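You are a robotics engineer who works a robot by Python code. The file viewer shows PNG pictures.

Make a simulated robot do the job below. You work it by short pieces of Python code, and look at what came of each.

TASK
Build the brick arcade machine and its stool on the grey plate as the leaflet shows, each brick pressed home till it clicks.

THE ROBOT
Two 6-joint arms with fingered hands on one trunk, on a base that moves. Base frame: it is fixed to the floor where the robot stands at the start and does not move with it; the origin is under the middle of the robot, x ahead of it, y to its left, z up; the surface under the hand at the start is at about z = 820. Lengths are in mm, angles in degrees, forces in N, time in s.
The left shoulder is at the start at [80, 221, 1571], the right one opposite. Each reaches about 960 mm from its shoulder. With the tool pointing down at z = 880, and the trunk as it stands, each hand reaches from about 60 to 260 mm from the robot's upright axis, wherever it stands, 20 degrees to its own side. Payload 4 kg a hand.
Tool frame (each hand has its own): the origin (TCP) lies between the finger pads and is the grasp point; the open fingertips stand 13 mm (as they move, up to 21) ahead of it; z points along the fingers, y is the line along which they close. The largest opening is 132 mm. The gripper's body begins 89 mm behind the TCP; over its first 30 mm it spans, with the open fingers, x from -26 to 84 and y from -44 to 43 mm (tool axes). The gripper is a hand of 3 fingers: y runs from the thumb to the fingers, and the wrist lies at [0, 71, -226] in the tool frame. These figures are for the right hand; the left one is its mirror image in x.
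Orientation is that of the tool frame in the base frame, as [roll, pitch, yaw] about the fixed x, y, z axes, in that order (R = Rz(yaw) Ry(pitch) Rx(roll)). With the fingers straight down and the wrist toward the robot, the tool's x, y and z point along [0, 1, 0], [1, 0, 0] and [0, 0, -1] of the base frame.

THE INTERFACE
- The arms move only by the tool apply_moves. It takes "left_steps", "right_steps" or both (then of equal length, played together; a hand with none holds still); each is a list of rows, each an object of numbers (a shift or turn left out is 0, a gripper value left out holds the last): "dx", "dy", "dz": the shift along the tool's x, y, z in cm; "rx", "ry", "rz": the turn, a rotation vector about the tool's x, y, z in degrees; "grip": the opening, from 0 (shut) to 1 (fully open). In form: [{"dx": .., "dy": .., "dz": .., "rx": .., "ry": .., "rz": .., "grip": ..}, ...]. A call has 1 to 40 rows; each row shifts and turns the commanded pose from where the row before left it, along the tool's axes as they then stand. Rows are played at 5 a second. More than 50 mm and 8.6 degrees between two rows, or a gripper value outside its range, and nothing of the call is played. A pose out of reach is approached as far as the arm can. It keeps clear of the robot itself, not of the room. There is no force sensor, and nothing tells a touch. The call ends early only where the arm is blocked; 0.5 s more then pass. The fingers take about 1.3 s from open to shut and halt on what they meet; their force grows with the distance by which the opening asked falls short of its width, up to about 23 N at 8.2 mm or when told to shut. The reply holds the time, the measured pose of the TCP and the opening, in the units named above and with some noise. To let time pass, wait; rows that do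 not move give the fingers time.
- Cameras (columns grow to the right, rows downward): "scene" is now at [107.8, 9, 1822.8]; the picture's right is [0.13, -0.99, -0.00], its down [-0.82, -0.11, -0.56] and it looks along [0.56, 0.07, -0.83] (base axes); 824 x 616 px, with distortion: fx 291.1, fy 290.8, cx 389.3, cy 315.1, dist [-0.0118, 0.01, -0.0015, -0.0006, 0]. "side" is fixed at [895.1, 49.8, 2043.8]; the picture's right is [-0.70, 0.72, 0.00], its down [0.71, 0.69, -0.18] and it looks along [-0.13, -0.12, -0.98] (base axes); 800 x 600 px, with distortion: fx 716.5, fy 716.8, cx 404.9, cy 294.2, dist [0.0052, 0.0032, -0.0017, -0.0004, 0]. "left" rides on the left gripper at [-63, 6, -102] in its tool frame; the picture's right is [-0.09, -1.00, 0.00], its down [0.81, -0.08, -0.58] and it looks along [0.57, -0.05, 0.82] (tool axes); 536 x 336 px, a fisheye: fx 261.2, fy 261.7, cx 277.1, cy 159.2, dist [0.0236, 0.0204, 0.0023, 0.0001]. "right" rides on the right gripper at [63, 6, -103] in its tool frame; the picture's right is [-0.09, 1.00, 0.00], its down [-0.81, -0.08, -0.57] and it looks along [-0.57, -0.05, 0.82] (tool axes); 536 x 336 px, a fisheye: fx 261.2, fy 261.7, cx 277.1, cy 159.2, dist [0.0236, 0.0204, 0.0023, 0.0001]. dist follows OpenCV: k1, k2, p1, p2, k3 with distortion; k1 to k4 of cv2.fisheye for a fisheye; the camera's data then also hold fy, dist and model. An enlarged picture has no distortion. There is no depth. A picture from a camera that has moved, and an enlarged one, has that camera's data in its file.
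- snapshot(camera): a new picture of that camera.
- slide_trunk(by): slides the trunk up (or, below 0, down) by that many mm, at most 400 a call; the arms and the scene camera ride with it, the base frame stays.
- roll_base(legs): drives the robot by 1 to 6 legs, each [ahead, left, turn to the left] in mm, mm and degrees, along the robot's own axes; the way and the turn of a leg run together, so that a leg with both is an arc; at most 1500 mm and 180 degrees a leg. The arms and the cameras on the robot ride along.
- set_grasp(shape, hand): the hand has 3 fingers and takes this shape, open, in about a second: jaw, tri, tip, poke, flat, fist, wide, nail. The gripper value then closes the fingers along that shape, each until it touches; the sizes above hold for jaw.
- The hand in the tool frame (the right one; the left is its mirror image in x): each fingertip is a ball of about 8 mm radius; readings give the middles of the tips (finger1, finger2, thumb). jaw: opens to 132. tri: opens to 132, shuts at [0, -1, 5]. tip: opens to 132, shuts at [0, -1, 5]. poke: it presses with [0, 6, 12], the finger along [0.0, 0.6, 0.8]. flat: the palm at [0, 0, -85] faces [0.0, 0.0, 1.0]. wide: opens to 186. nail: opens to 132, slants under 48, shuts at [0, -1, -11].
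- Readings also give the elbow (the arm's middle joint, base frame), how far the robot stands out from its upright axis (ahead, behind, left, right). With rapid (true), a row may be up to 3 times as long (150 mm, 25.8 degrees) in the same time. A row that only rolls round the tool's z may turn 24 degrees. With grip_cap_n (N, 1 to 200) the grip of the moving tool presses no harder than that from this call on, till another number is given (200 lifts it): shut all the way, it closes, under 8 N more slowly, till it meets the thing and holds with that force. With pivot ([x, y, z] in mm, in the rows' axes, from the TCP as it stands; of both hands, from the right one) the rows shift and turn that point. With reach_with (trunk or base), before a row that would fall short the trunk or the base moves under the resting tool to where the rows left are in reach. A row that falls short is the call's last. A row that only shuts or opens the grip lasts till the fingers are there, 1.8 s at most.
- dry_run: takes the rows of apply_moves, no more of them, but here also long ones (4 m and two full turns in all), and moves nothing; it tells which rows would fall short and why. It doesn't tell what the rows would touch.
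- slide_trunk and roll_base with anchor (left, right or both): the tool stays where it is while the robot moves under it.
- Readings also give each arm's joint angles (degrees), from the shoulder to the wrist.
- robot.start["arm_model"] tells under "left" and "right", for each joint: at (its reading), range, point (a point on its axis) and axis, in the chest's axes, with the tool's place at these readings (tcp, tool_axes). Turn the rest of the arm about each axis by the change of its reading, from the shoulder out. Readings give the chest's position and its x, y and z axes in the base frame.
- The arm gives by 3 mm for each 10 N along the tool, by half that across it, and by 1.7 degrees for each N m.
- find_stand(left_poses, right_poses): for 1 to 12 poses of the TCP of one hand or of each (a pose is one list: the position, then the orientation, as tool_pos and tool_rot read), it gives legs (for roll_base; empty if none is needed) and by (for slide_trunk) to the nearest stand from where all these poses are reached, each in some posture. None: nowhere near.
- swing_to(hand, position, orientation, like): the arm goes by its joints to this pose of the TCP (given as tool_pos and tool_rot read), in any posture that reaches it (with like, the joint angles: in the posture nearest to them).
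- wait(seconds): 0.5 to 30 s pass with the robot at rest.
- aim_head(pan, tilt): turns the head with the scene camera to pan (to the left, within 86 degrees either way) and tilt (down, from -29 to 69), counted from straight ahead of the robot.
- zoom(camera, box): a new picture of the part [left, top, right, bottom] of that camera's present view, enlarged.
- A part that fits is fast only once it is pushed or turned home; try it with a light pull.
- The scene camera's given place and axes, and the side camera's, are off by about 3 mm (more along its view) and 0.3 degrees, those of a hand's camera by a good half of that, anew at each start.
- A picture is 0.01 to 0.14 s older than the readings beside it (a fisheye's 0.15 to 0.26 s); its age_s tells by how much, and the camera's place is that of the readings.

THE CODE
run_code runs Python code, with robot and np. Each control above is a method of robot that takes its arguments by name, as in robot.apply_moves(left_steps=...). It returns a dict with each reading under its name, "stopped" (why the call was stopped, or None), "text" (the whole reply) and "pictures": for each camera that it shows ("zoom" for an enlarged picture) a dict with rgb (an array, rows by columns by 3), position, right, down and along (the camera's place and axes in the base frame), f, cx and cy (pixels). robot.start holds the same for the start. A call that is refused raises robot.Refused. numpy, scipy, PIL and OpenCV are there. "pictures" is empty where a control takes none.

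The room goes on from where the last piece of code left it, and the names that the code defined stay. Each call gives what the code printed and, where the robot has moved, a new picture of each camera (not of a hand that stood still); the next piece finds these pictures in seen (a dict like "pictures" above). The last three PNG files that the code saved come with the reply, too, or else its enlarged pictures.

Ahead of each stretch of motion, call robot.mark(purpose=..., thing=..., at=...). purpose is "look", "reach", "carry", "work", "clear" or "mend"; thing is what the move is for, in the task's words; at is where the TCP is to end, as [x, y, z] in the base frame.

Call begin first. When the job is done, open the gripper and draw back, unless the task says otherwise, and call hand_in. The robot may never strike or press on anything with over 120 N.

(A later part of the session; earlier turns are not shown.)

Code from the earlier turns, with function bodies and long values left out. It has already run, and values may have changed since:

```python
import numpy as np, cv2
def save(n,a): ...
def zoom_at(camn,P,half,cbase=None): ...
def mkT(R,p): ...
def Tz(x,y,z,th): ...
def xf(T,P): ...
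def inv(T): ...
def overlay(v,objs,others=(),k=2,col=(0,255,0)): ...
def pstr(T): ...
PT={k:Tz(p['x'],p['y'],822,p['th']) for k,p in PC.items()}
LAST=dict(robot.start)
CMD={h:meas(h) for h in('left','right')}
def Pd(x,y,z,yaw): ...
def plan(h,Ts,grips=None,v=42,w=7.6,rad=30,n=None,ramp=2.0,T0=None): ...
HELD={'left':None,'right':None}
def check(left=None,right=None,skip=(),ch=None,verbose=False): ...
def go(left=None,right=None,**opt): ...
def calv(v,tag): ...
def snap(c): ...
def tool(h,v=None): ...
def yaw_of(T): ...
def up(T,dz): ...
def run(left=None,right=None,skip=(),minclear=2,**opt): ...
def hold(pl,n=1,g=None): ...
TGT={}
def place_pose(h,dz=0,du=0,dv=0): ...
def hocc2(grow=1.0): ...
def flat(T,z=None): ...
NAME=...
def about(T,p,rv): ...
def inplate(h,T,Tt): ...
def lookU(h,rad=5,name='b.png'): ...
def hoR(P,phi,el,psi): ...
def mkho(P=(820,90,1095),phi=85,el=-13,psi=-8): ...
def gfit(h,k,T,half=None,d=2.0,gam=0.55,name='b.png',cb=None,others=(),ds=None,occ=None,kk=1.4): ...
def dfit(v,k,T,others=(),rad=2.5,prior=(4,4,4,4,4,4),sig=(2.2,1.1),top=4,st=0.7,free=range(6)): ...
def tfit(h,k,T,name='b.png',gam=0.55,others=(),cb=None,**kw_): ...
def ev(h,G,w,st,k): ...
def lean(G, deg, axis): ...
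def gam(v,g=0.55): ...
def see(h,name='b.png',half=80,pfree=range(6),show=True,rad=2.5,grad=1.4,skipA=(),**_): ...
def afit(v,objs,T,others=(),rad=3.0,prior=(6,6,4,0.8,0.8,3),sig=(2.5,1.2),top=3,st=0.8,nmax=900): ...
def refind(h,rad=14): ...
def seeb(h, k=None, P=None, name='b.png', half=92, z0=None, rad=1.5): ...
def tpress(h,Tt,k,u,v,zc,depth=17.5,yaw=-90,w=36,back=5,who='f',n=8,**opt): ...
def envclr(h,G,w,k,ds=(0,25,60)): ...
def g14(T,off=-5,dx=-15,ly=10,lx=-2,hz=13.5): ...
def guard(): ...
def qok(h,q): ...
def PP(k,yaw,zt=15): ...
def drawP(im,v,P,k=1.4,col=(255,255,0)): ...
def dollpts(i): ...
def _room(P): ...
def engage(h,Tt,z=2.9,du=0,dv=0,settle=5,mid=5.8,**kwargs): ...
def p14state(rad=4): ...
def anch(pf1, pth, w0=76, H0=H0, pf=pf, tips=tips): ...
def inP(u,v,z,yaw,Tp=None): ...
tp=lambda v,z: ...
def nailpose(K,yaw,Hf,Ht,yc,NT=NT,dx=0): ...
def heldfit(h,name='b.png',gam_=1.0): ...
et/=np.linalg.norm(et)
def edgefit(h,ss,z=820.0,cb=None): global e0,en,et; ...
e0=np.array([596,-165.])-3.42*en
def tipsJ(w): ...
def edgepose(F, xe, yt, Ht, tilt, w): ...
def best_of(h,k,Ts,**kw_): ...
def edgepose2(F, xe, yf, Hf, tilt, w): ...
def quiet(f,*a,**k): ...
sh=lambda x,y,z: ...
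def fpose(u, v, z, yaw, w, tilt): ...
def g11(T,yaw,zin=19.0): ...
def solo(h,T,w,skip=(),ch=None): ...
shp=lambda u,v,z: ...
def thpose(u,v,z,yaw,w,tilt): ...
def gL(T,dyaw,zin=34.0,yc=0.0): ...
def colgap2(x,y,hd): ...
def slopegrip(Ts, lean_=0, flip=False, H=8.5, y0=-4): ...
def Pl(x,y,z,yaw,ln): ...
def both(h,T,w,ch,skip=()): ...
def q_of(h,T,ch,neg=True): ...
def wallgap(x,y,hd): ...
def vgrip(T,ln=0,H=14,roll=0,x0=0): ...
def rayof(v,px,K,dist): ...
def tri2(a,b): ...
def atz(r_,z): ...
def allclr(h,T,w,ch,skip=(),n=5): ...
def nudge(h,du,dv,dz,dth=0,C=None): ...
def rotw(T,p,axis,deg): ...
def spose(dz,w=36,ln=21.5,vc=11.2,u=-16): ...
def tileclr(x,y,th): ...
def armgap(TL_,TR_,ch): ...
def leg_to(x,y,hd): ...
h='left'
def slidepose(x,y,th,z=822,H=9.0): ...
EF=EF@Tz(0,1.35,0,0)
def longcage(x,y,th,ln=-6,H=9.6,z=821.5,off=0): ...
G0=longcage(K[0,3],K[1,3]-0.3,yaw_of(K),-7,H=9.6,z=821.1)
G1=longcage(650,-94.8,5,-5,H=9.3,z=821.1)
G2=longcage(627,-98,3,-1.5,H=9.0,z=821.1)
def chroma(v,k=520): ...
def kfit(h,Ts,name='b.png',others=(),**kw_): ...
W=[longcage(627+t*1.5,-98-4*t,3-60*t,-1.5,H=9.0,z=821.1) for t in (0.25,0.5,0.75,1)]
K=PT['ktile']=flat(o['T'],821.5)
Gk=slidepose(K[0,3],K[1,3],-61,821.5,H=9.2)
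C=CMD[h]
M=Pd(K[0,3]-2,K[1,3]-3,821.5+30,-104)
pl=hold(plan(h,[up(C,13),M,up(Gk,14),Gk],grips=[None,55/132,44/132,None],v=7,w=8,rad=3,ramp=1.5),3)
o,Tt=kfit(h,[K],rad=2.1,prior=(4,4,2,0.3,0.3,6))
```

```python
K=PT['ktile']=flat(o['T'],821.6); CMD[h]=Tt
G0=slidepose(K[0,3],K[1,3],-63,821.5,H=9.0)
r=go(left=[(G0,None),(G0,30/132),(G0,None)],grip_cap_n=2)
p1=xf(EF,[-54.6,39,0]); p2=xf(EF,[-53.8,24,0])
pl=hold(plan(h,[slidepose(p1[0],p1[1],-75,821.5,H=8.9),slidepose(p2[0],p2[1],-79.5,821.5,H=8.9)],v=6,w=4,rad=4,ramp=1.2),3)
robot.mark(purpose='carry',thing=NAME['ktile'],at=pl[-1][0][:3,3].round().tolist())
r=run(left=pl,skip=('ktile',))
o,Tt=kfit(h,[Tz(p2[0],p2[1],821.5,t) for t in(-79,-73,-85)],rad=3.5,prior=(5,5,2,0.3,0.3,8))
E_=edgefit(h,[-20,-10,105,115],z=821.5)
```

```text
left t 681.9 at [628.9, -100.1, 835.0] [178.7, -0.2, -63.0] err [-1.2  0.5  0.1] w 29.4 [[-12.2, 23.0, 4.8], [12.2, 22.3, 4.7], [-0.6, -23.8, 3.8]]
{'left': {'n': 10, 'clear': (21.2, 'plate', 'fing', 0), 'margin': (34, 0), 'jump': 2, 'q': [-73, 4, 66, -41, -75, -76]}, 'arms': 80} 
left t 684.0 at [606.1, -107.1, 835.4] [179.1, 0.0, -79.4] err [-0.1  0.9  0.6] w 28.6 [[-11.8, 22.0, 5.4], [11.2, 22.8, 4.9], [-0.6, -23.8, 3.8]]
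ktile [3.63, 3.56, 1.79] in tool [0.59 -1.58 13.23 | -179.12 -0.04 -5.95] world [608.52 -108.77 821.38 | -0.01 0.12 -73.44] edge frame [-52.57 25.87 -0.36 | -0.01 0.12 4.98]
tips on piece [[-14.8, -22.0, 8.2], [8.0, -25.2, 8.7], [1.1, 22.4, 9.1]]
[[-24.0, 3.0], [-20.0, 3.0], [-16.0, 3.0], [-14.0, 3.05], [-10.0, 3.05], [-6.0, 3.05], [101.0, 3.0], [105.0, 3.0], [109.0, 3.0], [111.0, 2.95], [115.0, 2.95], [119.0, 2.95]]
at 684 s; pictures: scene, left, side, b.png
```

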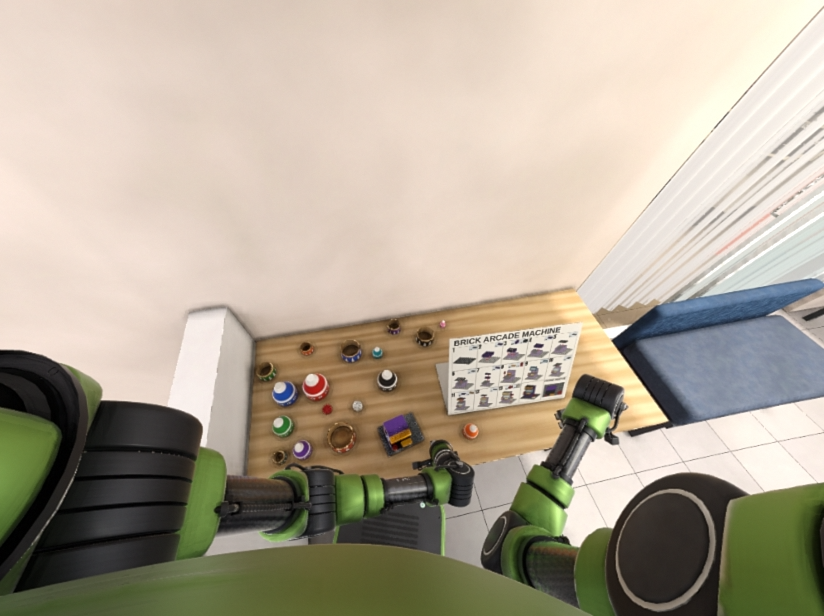

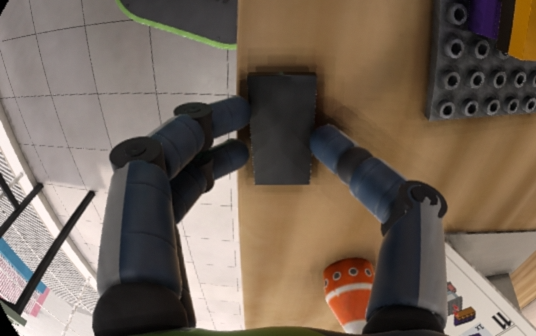

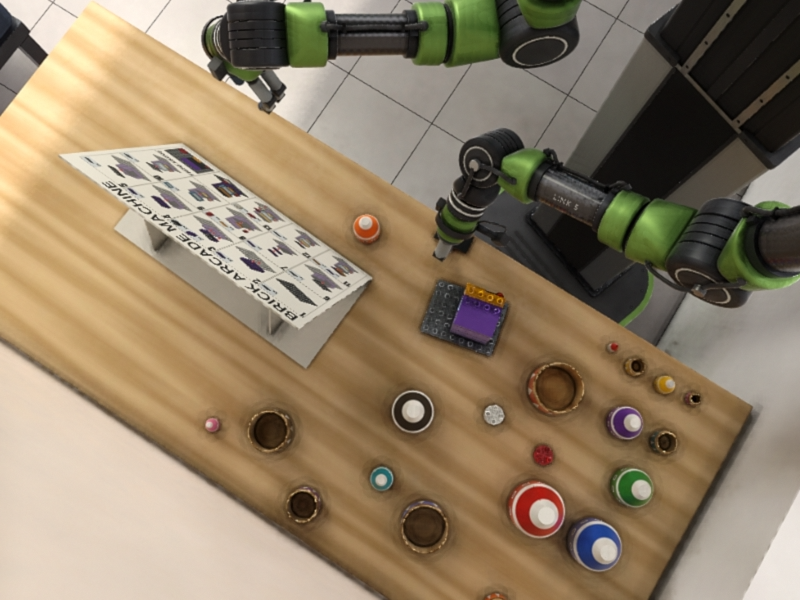

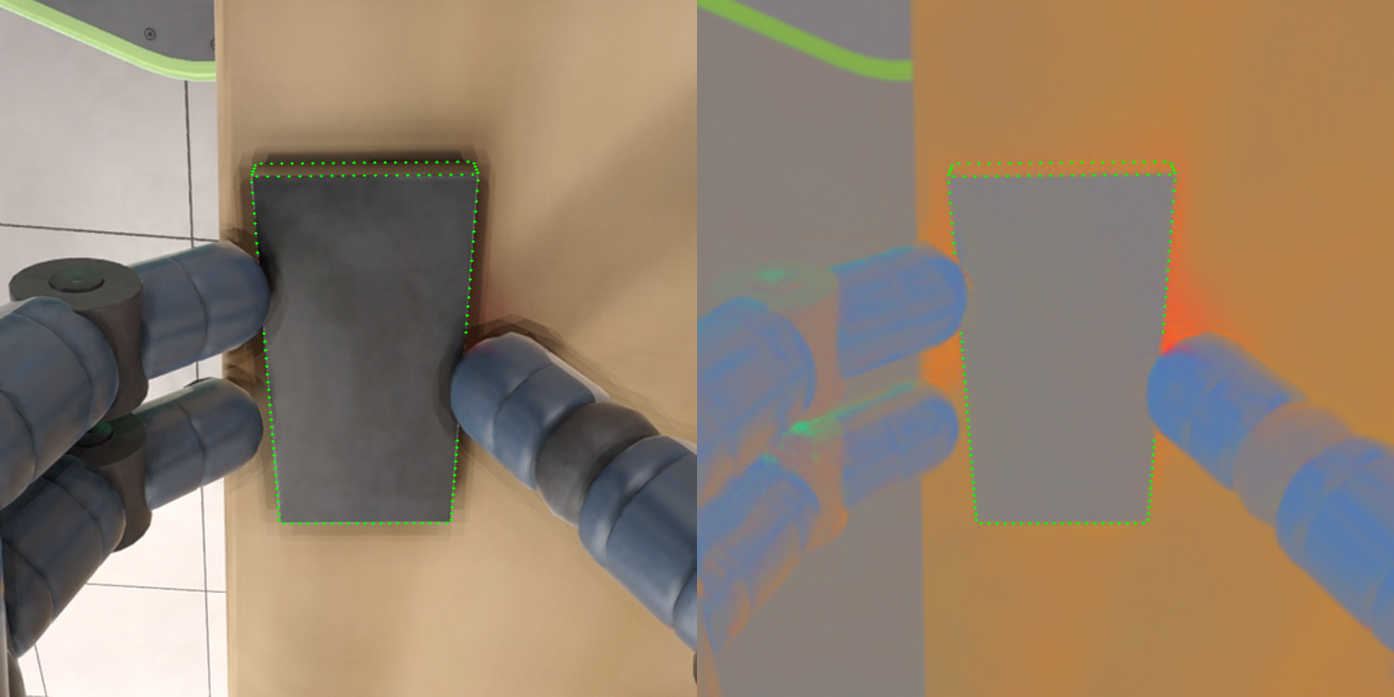

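```python
EF0=Tz(e0[0],e0[1],821.5,np.degrees(np.arctan2(-et[1],-et[0])))
def kedge(h,Ts,name='b.png',ss=(-20,-10,108,118),**kw_):
    global EF
    k='ktile'; cb=snap(h); Tt=tool(h,cb); c=xf(Ts[0],[0,0,3]); half=max(44,1.3*cb['f']*(36+3)/np.linalg.norm(c-cb['position']))
    v=calv(zoom_at(h,c,half,cb),h); v['occ']=hocc2(); w=chroma(v); g=gam(v,0.7); w2=dict(w); w2['rgb']=np.dstack([w['rgb'][...,0],w['rgb'][...,2],(g['rgb'][...,2]*0.45).astype(np.uint8)]); R=[]
    for T in Ts:
        T1,s=dfit(w2,k,T,(),top=2,**kw_); R.append((s[0],T1))
    R.sort(key=lambda a:-a[0]); T1=R[0][1]
    zt=kedge.z if hasattr(kedge,'z') else T1[2,3]
    E_=quiet(edgefit,h,list(ss),z=T1[2,3] if abs(T1[2,3]-821.5)<2.5 else 821.5,cb=cb); d=np.median(E_[:,1]); EF=EF0@Tz(0,d,T1[2,3]-821.5,0)
    print([round(float(a[0]),2) for a in R],'edge',round(d,2),'| in tool',pstr(inv(Tt)@T1),'| world',pstr(T1),'| edge frame',pstr(inv(EF)@T1)); print('tips on piece',inplate(h,T1,Tt).tolist(),'w',LAST[h+'_gripper_width'])
    print('nominal tips',xf(inv(T1)@Tt,tipsJ(LAST[h+'_gripper_width'])).round(1).tolist())
    if name: save(name,np.hstack([overlay(g,[(k,T1)],k=1.3),overlay(w,[(k,T1)],k=1.3)]))
    return T1,Tt
print(pstr(EF0),pstr(EF))
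K,Tt=kedge(h,[o['T']],rad=1.4,prior=(4,4,2,0.3,0.3,6))
```

```text
[592.65 -165.69 821.50 | 0.00 0.00 -78.42] [593.73 -165.47 821.74 | 0.00 0.00 -78.42]
[3.67] edge 3.0 | in tool [0.39 -1.56 13.20 | -179.13 -0.19 -5.87] | world [608.46 -108.58 821.41 | -0.02 0.26 -73.53] | edge frame [-52.77 23.95 0.00 | -0.02 0.26 4.89]
tips on piece [[-14.6, -22.1, 8.1], [8.2, -25.2, 8.7], [1.3, 22.4, 9.1]] w 28.6
nominal tips [[9.1, -24.8, 8.8], [-14.8, -22.3, 8.7], [1.8, 21.4, 9.0]]
at 684 s; pictures: b.png
```

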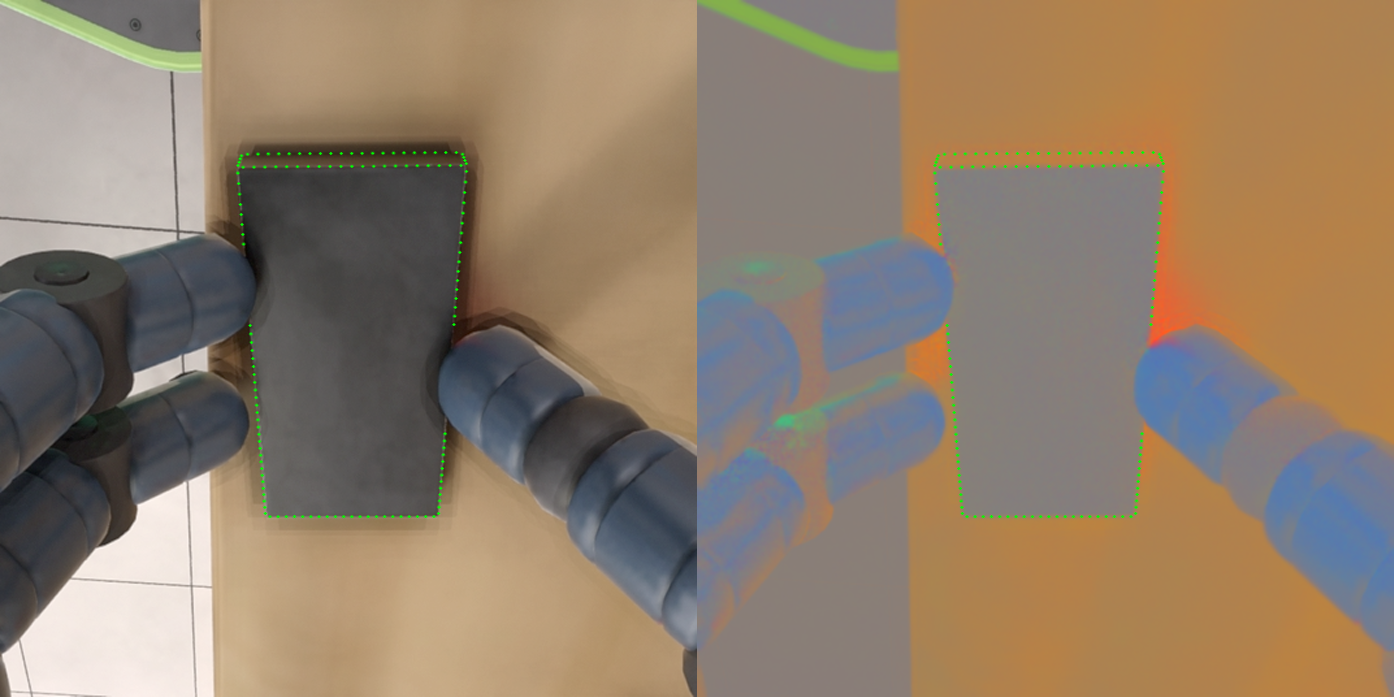

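```python
h='left'; K,Tt=kedge(h,[K],name=None,rad=0.7,prior=(4,4,2,0.3,0.3,6)); CMD[h]=Tt
Ke=inv(EF)@K; xe=Ke[0,3]; F=EF@Tz(xe,10.2,0,3.5); PT['ktile']=F
p=xf(F,[0.3,-1.5,0]); P1=slidepose(p[0],p[1],yaw_of(F)-2,EF[2,3],H=9.0)
G1=edgepose(F,0,25.0,9.4,10.3,38)
print('thumb/fingers in edge frame',xf(inv(EF)@P1,tipsJ(29)).round(1).tolist(),xf(inv(EF)@G1,tipsJ(38)).round(1).tolist())
print(check(left=[(G1,38/132)],skip=('ktile',)))
robot.mark(purpose='carry',thing=NAME['ktile'],at=G1[:3,3].round().tolist())
r=run(left=hold(plan(h,[P1],n=4,ramp=1.2),1),skip=('ktile',))
Gm=edgepose(F,0,25.0,9.4,2,38)
pl=[(Gm,38/132),(Gm,None)]+hold(plan(h,[G1],n=3,ramp=1,T0=Gm),4)
r=run(left=pl,skip=('ktile',),grip_cap_n=200)
K,Tt=kedge(h,[F,F@Tz(0,0,0,4),F@Tz(0,0,0,-4)],rad=2.8,prior=(4,4,2,0.5,0.5,6))
```

```text
[3.67] edge 3.0 | in tool [0.38 -1.55 13.13 | -179.13 -0.29 -5.87] | world [608.45 -108.56 821.48 | -0.03 0.37 -73.52] | edge frame [-52.79 23.95 0.00 | -0.03 0.37 4.90]
tips on piece [[-14.6, -22.1, 8.0], [8.2, -25.2, 8.7], [1.3, 22.4, 9.0]] w 28.6
nominal tips [[9.1, -24.8, 8.8], [-14.8, -22.3, 8.6], [1.8, 21.4, 8.9]]
thumb/fingers in edge frame [[-39.8, -13.8, 9.0], [-63.8, -14.4, 9.0], [-53.0, 31.5, 9.1]] [[-39.1, -17.6, -1.2], [-63.0, -19.0, -1.2], [-54.3, 35.2, 9.4]]
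{'left': {'n': 1, 'clear': (55.8, 'plate', 'fing', 0), 'margin': (25, 0), 'jump': 0, 'q': [-82, 9, 55, -49, -83, -61]}, 'arms': 58}
{'left': {'n': 5, 'clear': (44.5, 'plate', 'fing', 0), 'margin': (32, 2), 'jump': 1, 'q': [-75, 5, 64, -40, -77, -73]}, 'arms': 70} 
left t 685.2 at [591.7, -110.9, 835.4] [178.8, 0.4, -77.5] err [-1.7  1.2  0.5] w 28.0 [[-11.8, 22.0, 5.4], [11.2, 22.8, 4.9], [0.1, -23.2, 3.9]]
{'left': {'n': 9, 'clear': (52.7, 'plate', 'fing', 0), 'margin': (25, 4), 'jump': 4, 'q': [-82, 9, 55, -49, -83, -61]}, 'arms': 58} 
left t 687.0 at [590.7, -111.3, 830.5] [-169.9, 0.0, -75.3] err [-1.5  0.8  0.7] w 38.2 [[-12.2, 26.9, 6.4], [12.0, 26.9, 5.5], [0.1, -28.5, 3.3]]
[3.16, 3.13, 2.86] edge -2.05 | in tool [-0.46 0.43 9.71 | 170.21 -0.19 -1.22] | world [592.60 -109.39 820.83 | 0.29 0.03 -74.05] | edge frame [-55.16 13.30 0.00 | 0.29 0.03 4.37]
tips on piece [[-12.3, -26.4, -1.2], [11.9, -27.1, -0.4], [1.2, 27.4, 11.2]] w 38.2
nominal tips [[11.9, -27.4, 0.3], [-12.1, -26.9, 0.3], [1.0, 26.7, 10.5]]
at 687 s; pictures: scene, left, side, b.png
```

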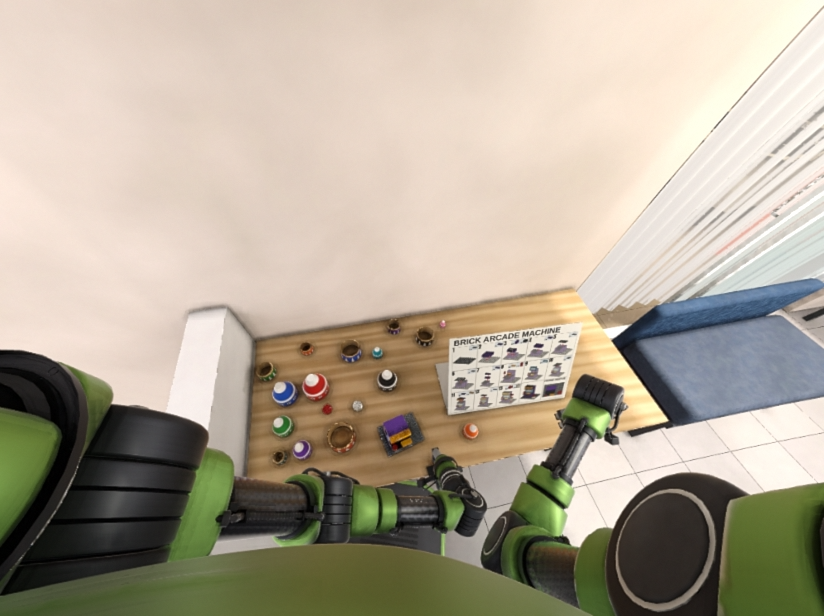

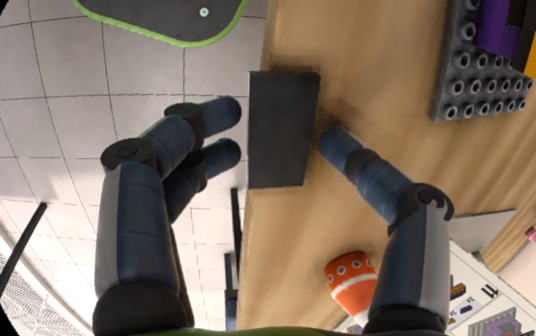

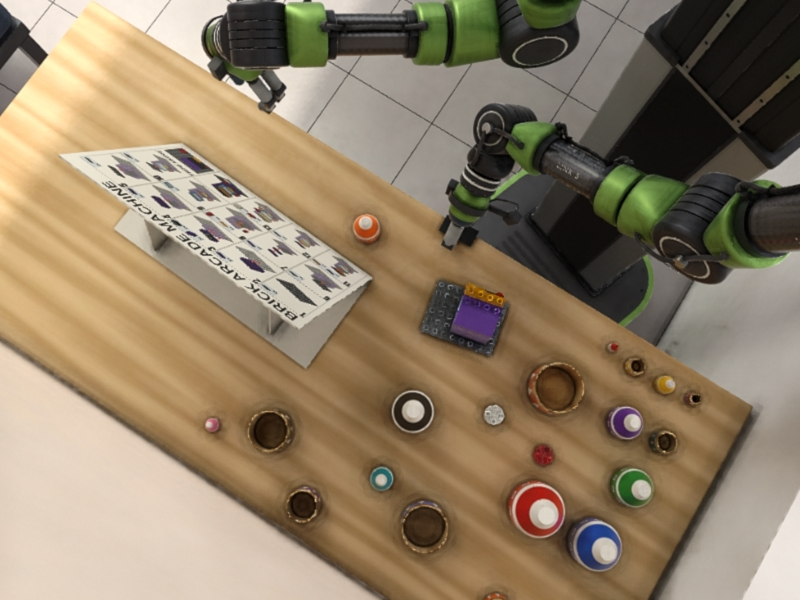

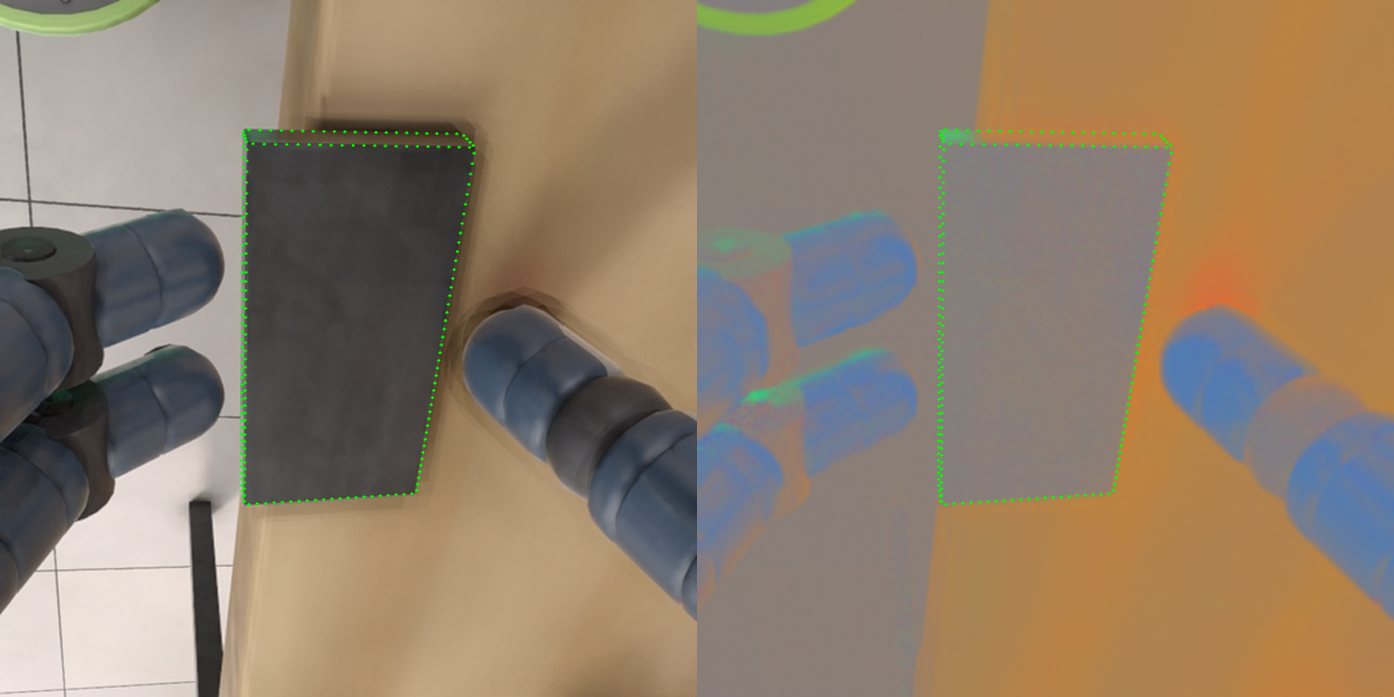

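```python
C=CMD[h].copy(); Rk=flat(K)[:3,:3]; shk=lambda x,y,z:mkT(C[:3,:3],C[:3,3]+Rk@[x,y,z])
robot.mark(purpose='reach',thing=NAME['ktile'],at=shk(0,0,-3)[:3,3].round().tolist())
A=shk(-0.3,-1.8,-2.2); B=shk(-0.3,-0.6,-2.6); D_=shk(-0.3,0.4,-2.9)
r=go(left=[(A,None),(A,None),(A,None),(B,29.8/132),(D_,None),(D_,None),(D_,None),(D_,None)],grip_cap_n=2)
K2,Tt=kedge(h,[K,about(K,[0,-8,0],[3,0,0]),about(K,[0,8,0],[-3,0,0])],rad=2.1,prior=(4,4,2,3,0.7,6))
```

```text
left t 689.0 at [590.6, -111.4, 828.7] [-169.5, -0.1, -75.3] err [-1.9  0.3  1.8] w 32.0 [[-11.7, 23.1, 6.5], [12.2, 23.0, 4.1], [-0.6, -25.9, 4.2]]
[3.09, 3.08, 3.07] edge -2.25 | in tool [-0.16 -1.19 8.55 | 169.89 0.02 0.37] | world [594.33 -109.37 821.39 | 0.39 -0.02 -75.69] | edge frame [-54.83 15.20 0.00 | 0.39 -0.02 2.73]
tips on piece [[-11.4, -24.4, -2.3], [12.5, -24.5, 0.1], [-0.6, 23.6, 8.6]] w 32.0
nominal tips [[12.3, -25.4, -0.7], [-11.7, -25.5, -0.7], [0.0, 22.2, 8.7]]
at 689 s; pictures: scene, left, side, b.png
```

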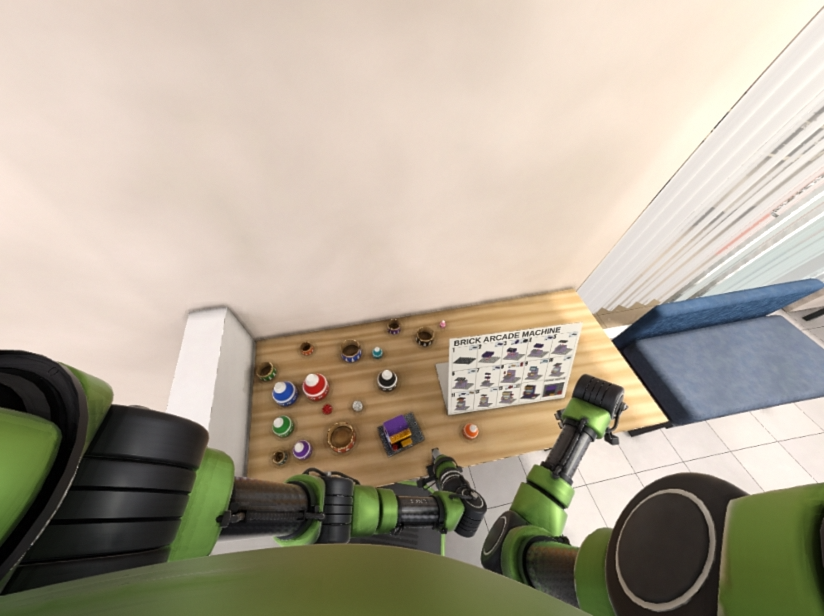

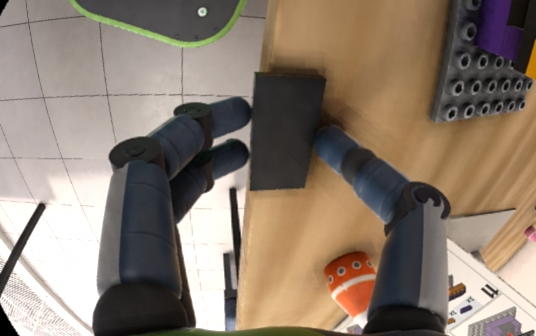

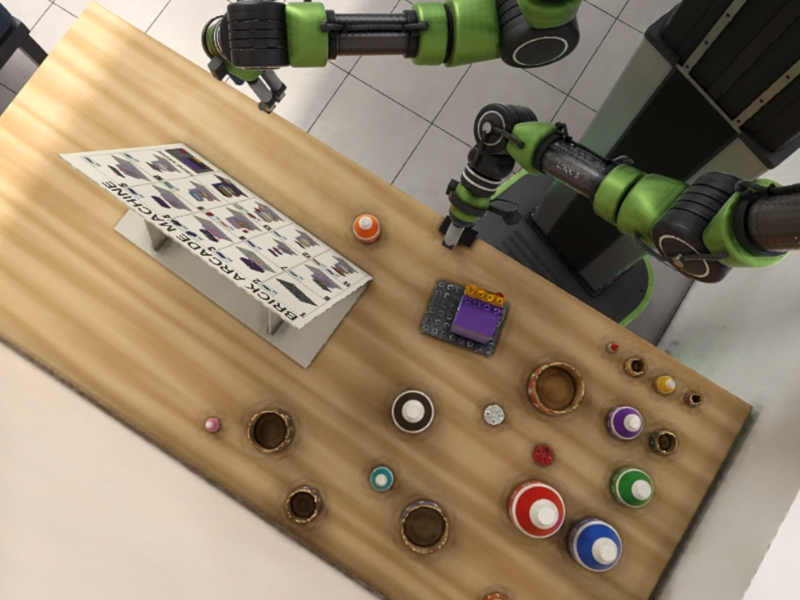

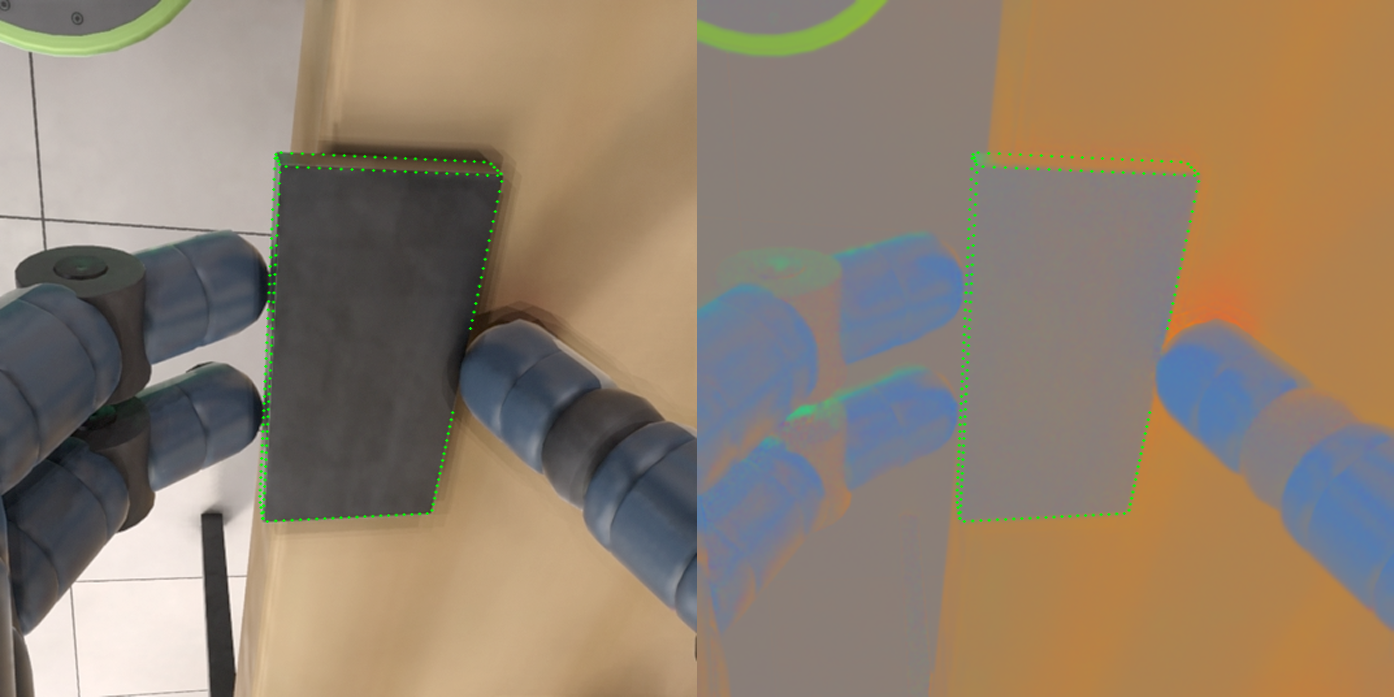

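```python
C=CMD[h].copy(); Uk=flat(K2)[:3,0]; pth=xf(C,[0,-25,3.9])
A=rotw(C,pth,Uk,0.9); B=A.copy(); B[:3,3]+=flat(K2)[:3,1]*1.6
print(xf(inv(K2)@C,tipsJ(31)).round(1).tolist(),xf(inv(K2)@B,tipsJ(31)).round(1).tolist())
assert xf(inv(K2)@A,tipsJ(31))[0,2]<xf(inv(K2)@C,tipsJ(31))[0,2]
r=go(left=[(A,None),(A,None),(B,None),(B,None),(B,None),(B,None)])
K2,Tt=kedge(h,[K2,about(K2,[0,-8,0],[3,0,0]),about(K2,[0,8,0],[-3,0,0])],rad=2.1,prior=(4,4,2,3,0.7,6))
_=seeb(h,P=(40,-20,6),name='c.png',rad=4,half=70)
```

```text
[[14.1, -24.4, -3.3], [-9.9, -24.8, -3.3], [1.5, 22.1, 5.8]] [[14.1, -22.7, -4.0], [-9.9, -23.0, -4.0], [1.5, 23.7, 5.8]]
left t 690.3 at [591.2, -110.8, 830.2] [-168.7, -0.2, -75.4] err [-2.9  0.5  3.7] w 30.2 [[-11.7, 23.1, 6.5], [12.2, 23.0, 4.1], [-0.2, -23.5, 3.5]]
[3.14, 3.12, 3.09] edge -3.28 | in tool [-0.24 0.01 8.16 | 169.03 -0.19 -0.08] | world [593.41 -109.49 820.96 | 0.42 0.03 -75.14] | edge frame [-54.90 15.30 0.00 | 0.42 0.03 3.28]
tips on piece [[-11.5, -23.0, -2.8], [12.4, -23.4, -0.3], [0.1, 22.2, 9.1]] w 30.2
nominal tips [[12.2, -23.3, -1.1], [-11.8, -23.3, -1.1], [0.3, 22.5, 8.7]]
plate [696.29 2.92 821.77 | 0.14 -0.10 -65.87] [4.81, 4.81] 2162 2184 0.23 tips in plate [[45.5, -160.6, -3.5], [69.0, -164.9, -1.1], [64.2, -118.0, 8.6]]
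at 690 s; pictures: scene, side, b.png, c.png
```

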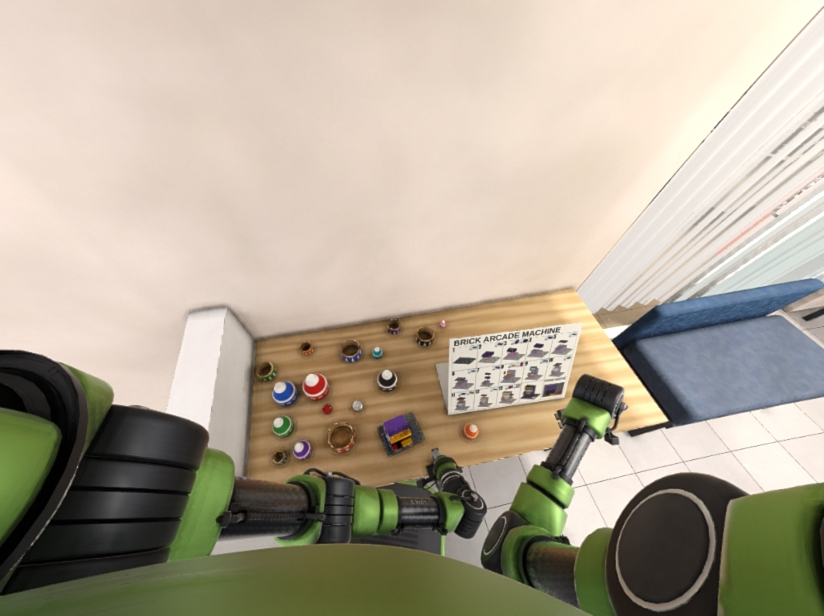

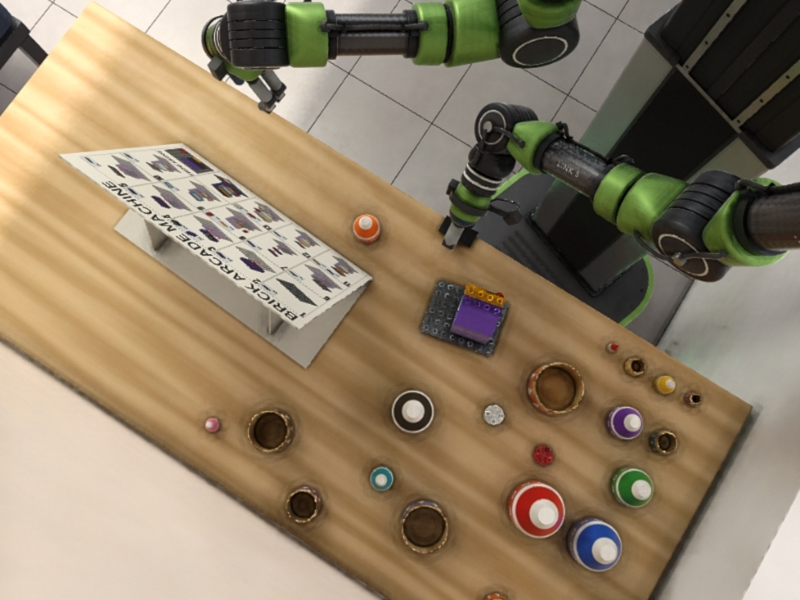

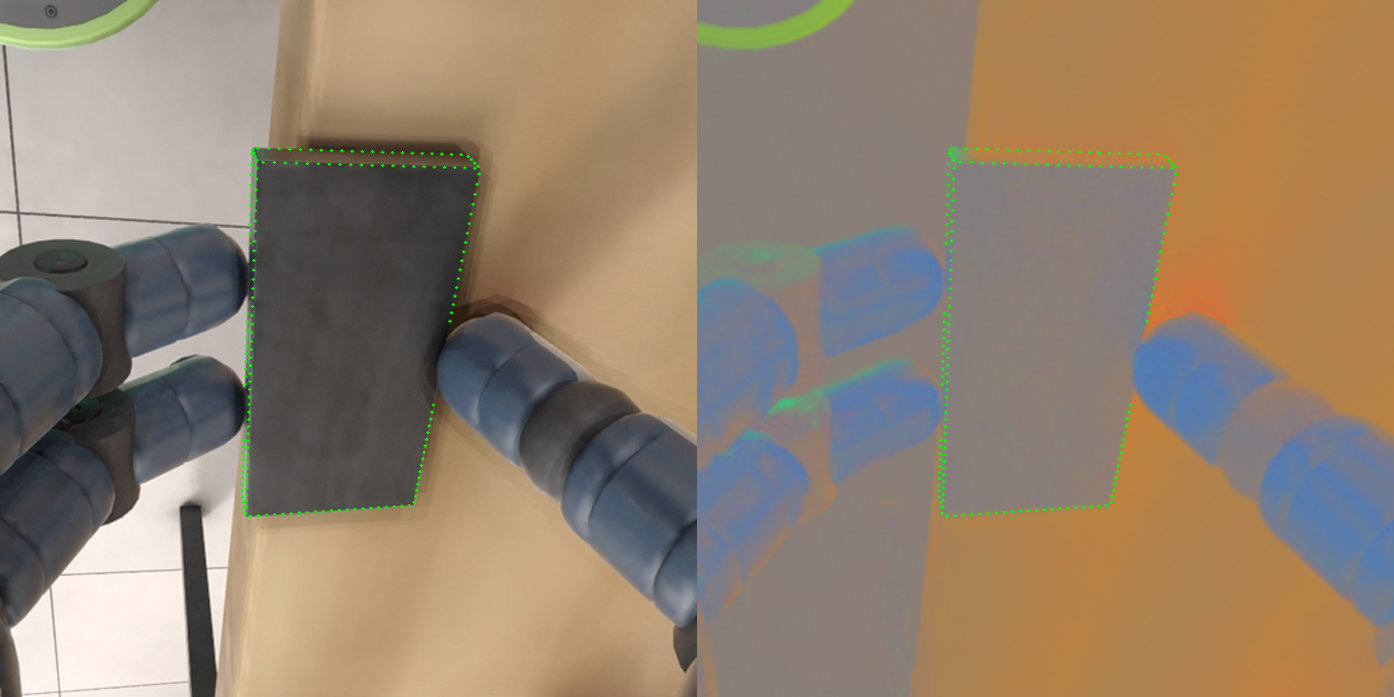

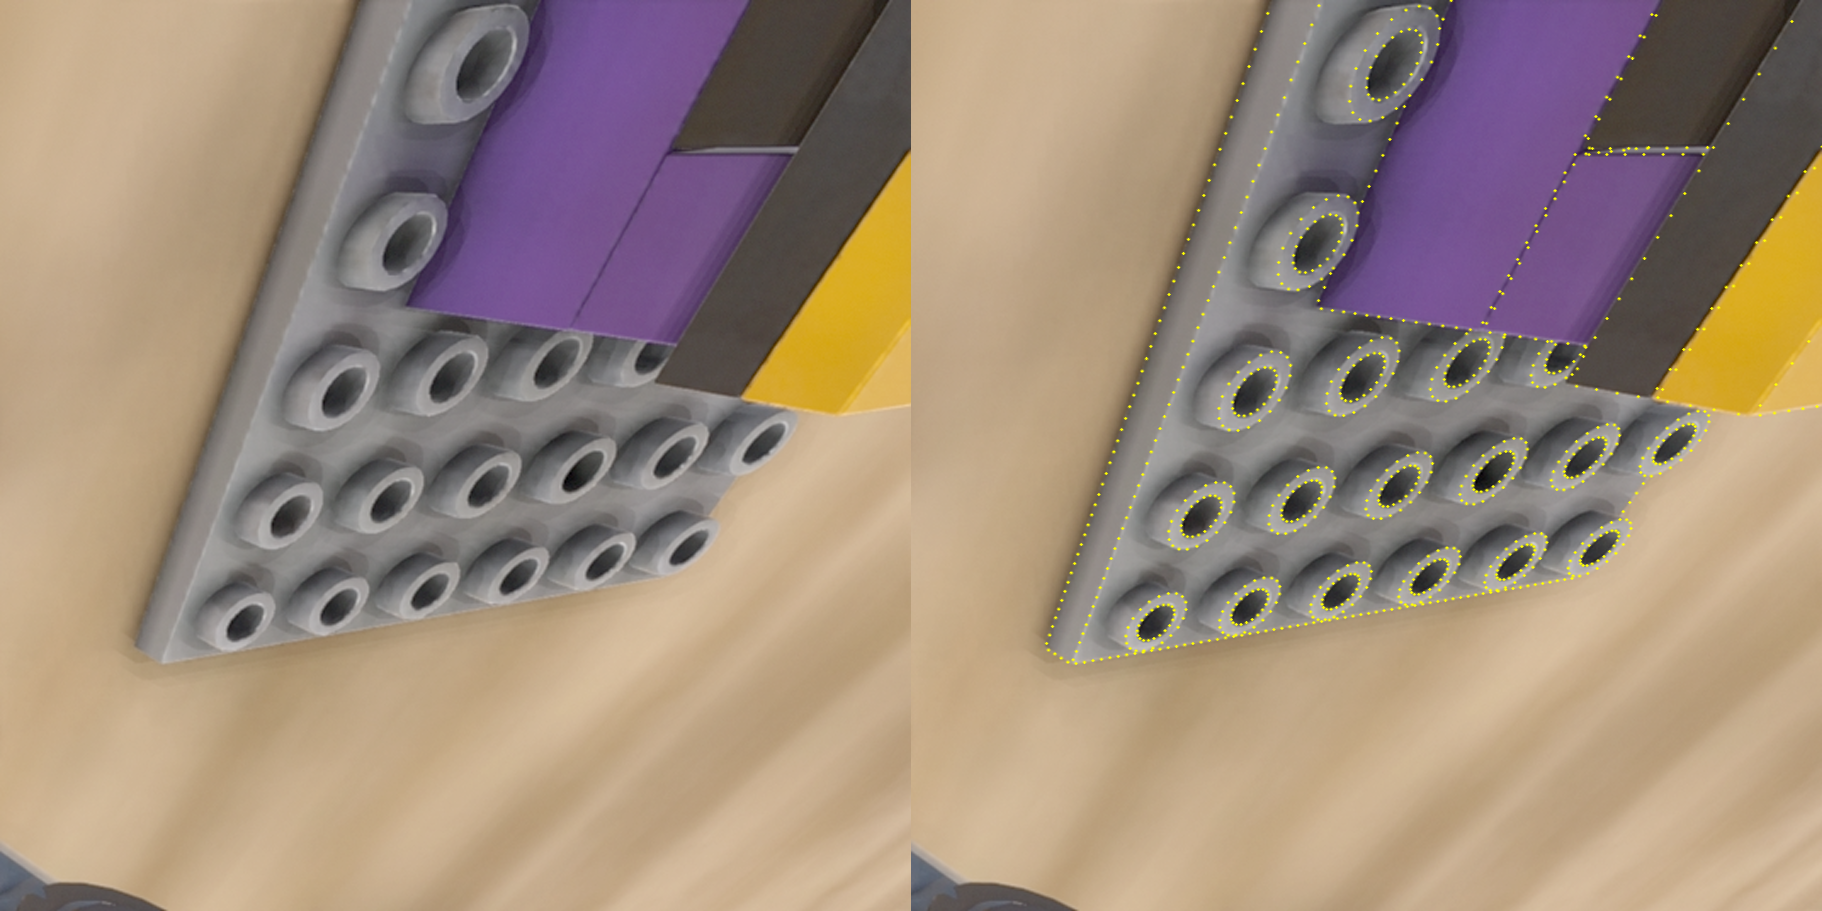

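```python
HELD[h]=('ktile',inv(Tt)@K2); TGT['ktile']=Tz(-16,-16,115.2,0); PT.pop('ktile',None); PT['plate']=flat(PT['plate'],821.7)
CMD[h]=up(Tt,-1.8); C=Tt.copy(); sh=lambda x,y,z:mkT(C[:3,:3],C[:3,3]+EF[:3,:3]@[x,y,z])
pl=[(sh(0,0,2.5),None),(sh(0,2,11),None),(sh(-3,12,19),None),(sh(-6,22,22),None),(sh(-7,25,23),None)]
robot.mark(purpose='carry',thing=NAME['ktile'],at=place_pose(h,3)[:3,3].round().tolist())
print(check(left=pl)); r=go(left=pl)
T_=tool(h)@HELD[h][1]
K3,Tt=kedge(h,[T_,about(T_,[0,-15.7,0],[-3,0,0]),about(T_,[0,-15.7,0],[3,0,0]),K2],rad=2.1,prior=(4,4,3,4,1,6))
```

```text
{'left': {'n': 5, 'clear': (41.8, 'plate', 'fing', 4), 'margin': (25, 0), 'jump': 4, 'q': [-79, 5, 64, -51, -85, -67]}, 'arms': 51}
left t 691.9 at [614.3, -99.7, 850.8] [-169.0, -0.1, -75.4] err [-0.7 -1.5 -1.2] w 29.4 [[-11.2, 22.8, 4.4], [12.2, 23.0, 4.1], [-0.1, -23.7, 4.1]]
[2.07, 2.02, 1.34, 1.16] edge 1.77 | in tool [-5.08 3.30 15.56 | 168.74 -2.27 -9.96] | world [613.77 -93.70 834.86 | -0.47 0.19 -65.05] | edge frame [-66.28 33.36 0.00 | -0.47 0.19 13.37]
tips on piece [[-9.8, -19.9, 7.0], [13.1, -24.3, 7.4], [9.1, 22.9, 16.6]] w 29.4
nominal tips [[13.0, -23.8, 6.8], [-10.6, -19.6, 6.7], [9.1, 22.5, 16.7]]
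at 692 s; pictures: scene, left, side, b.png
```

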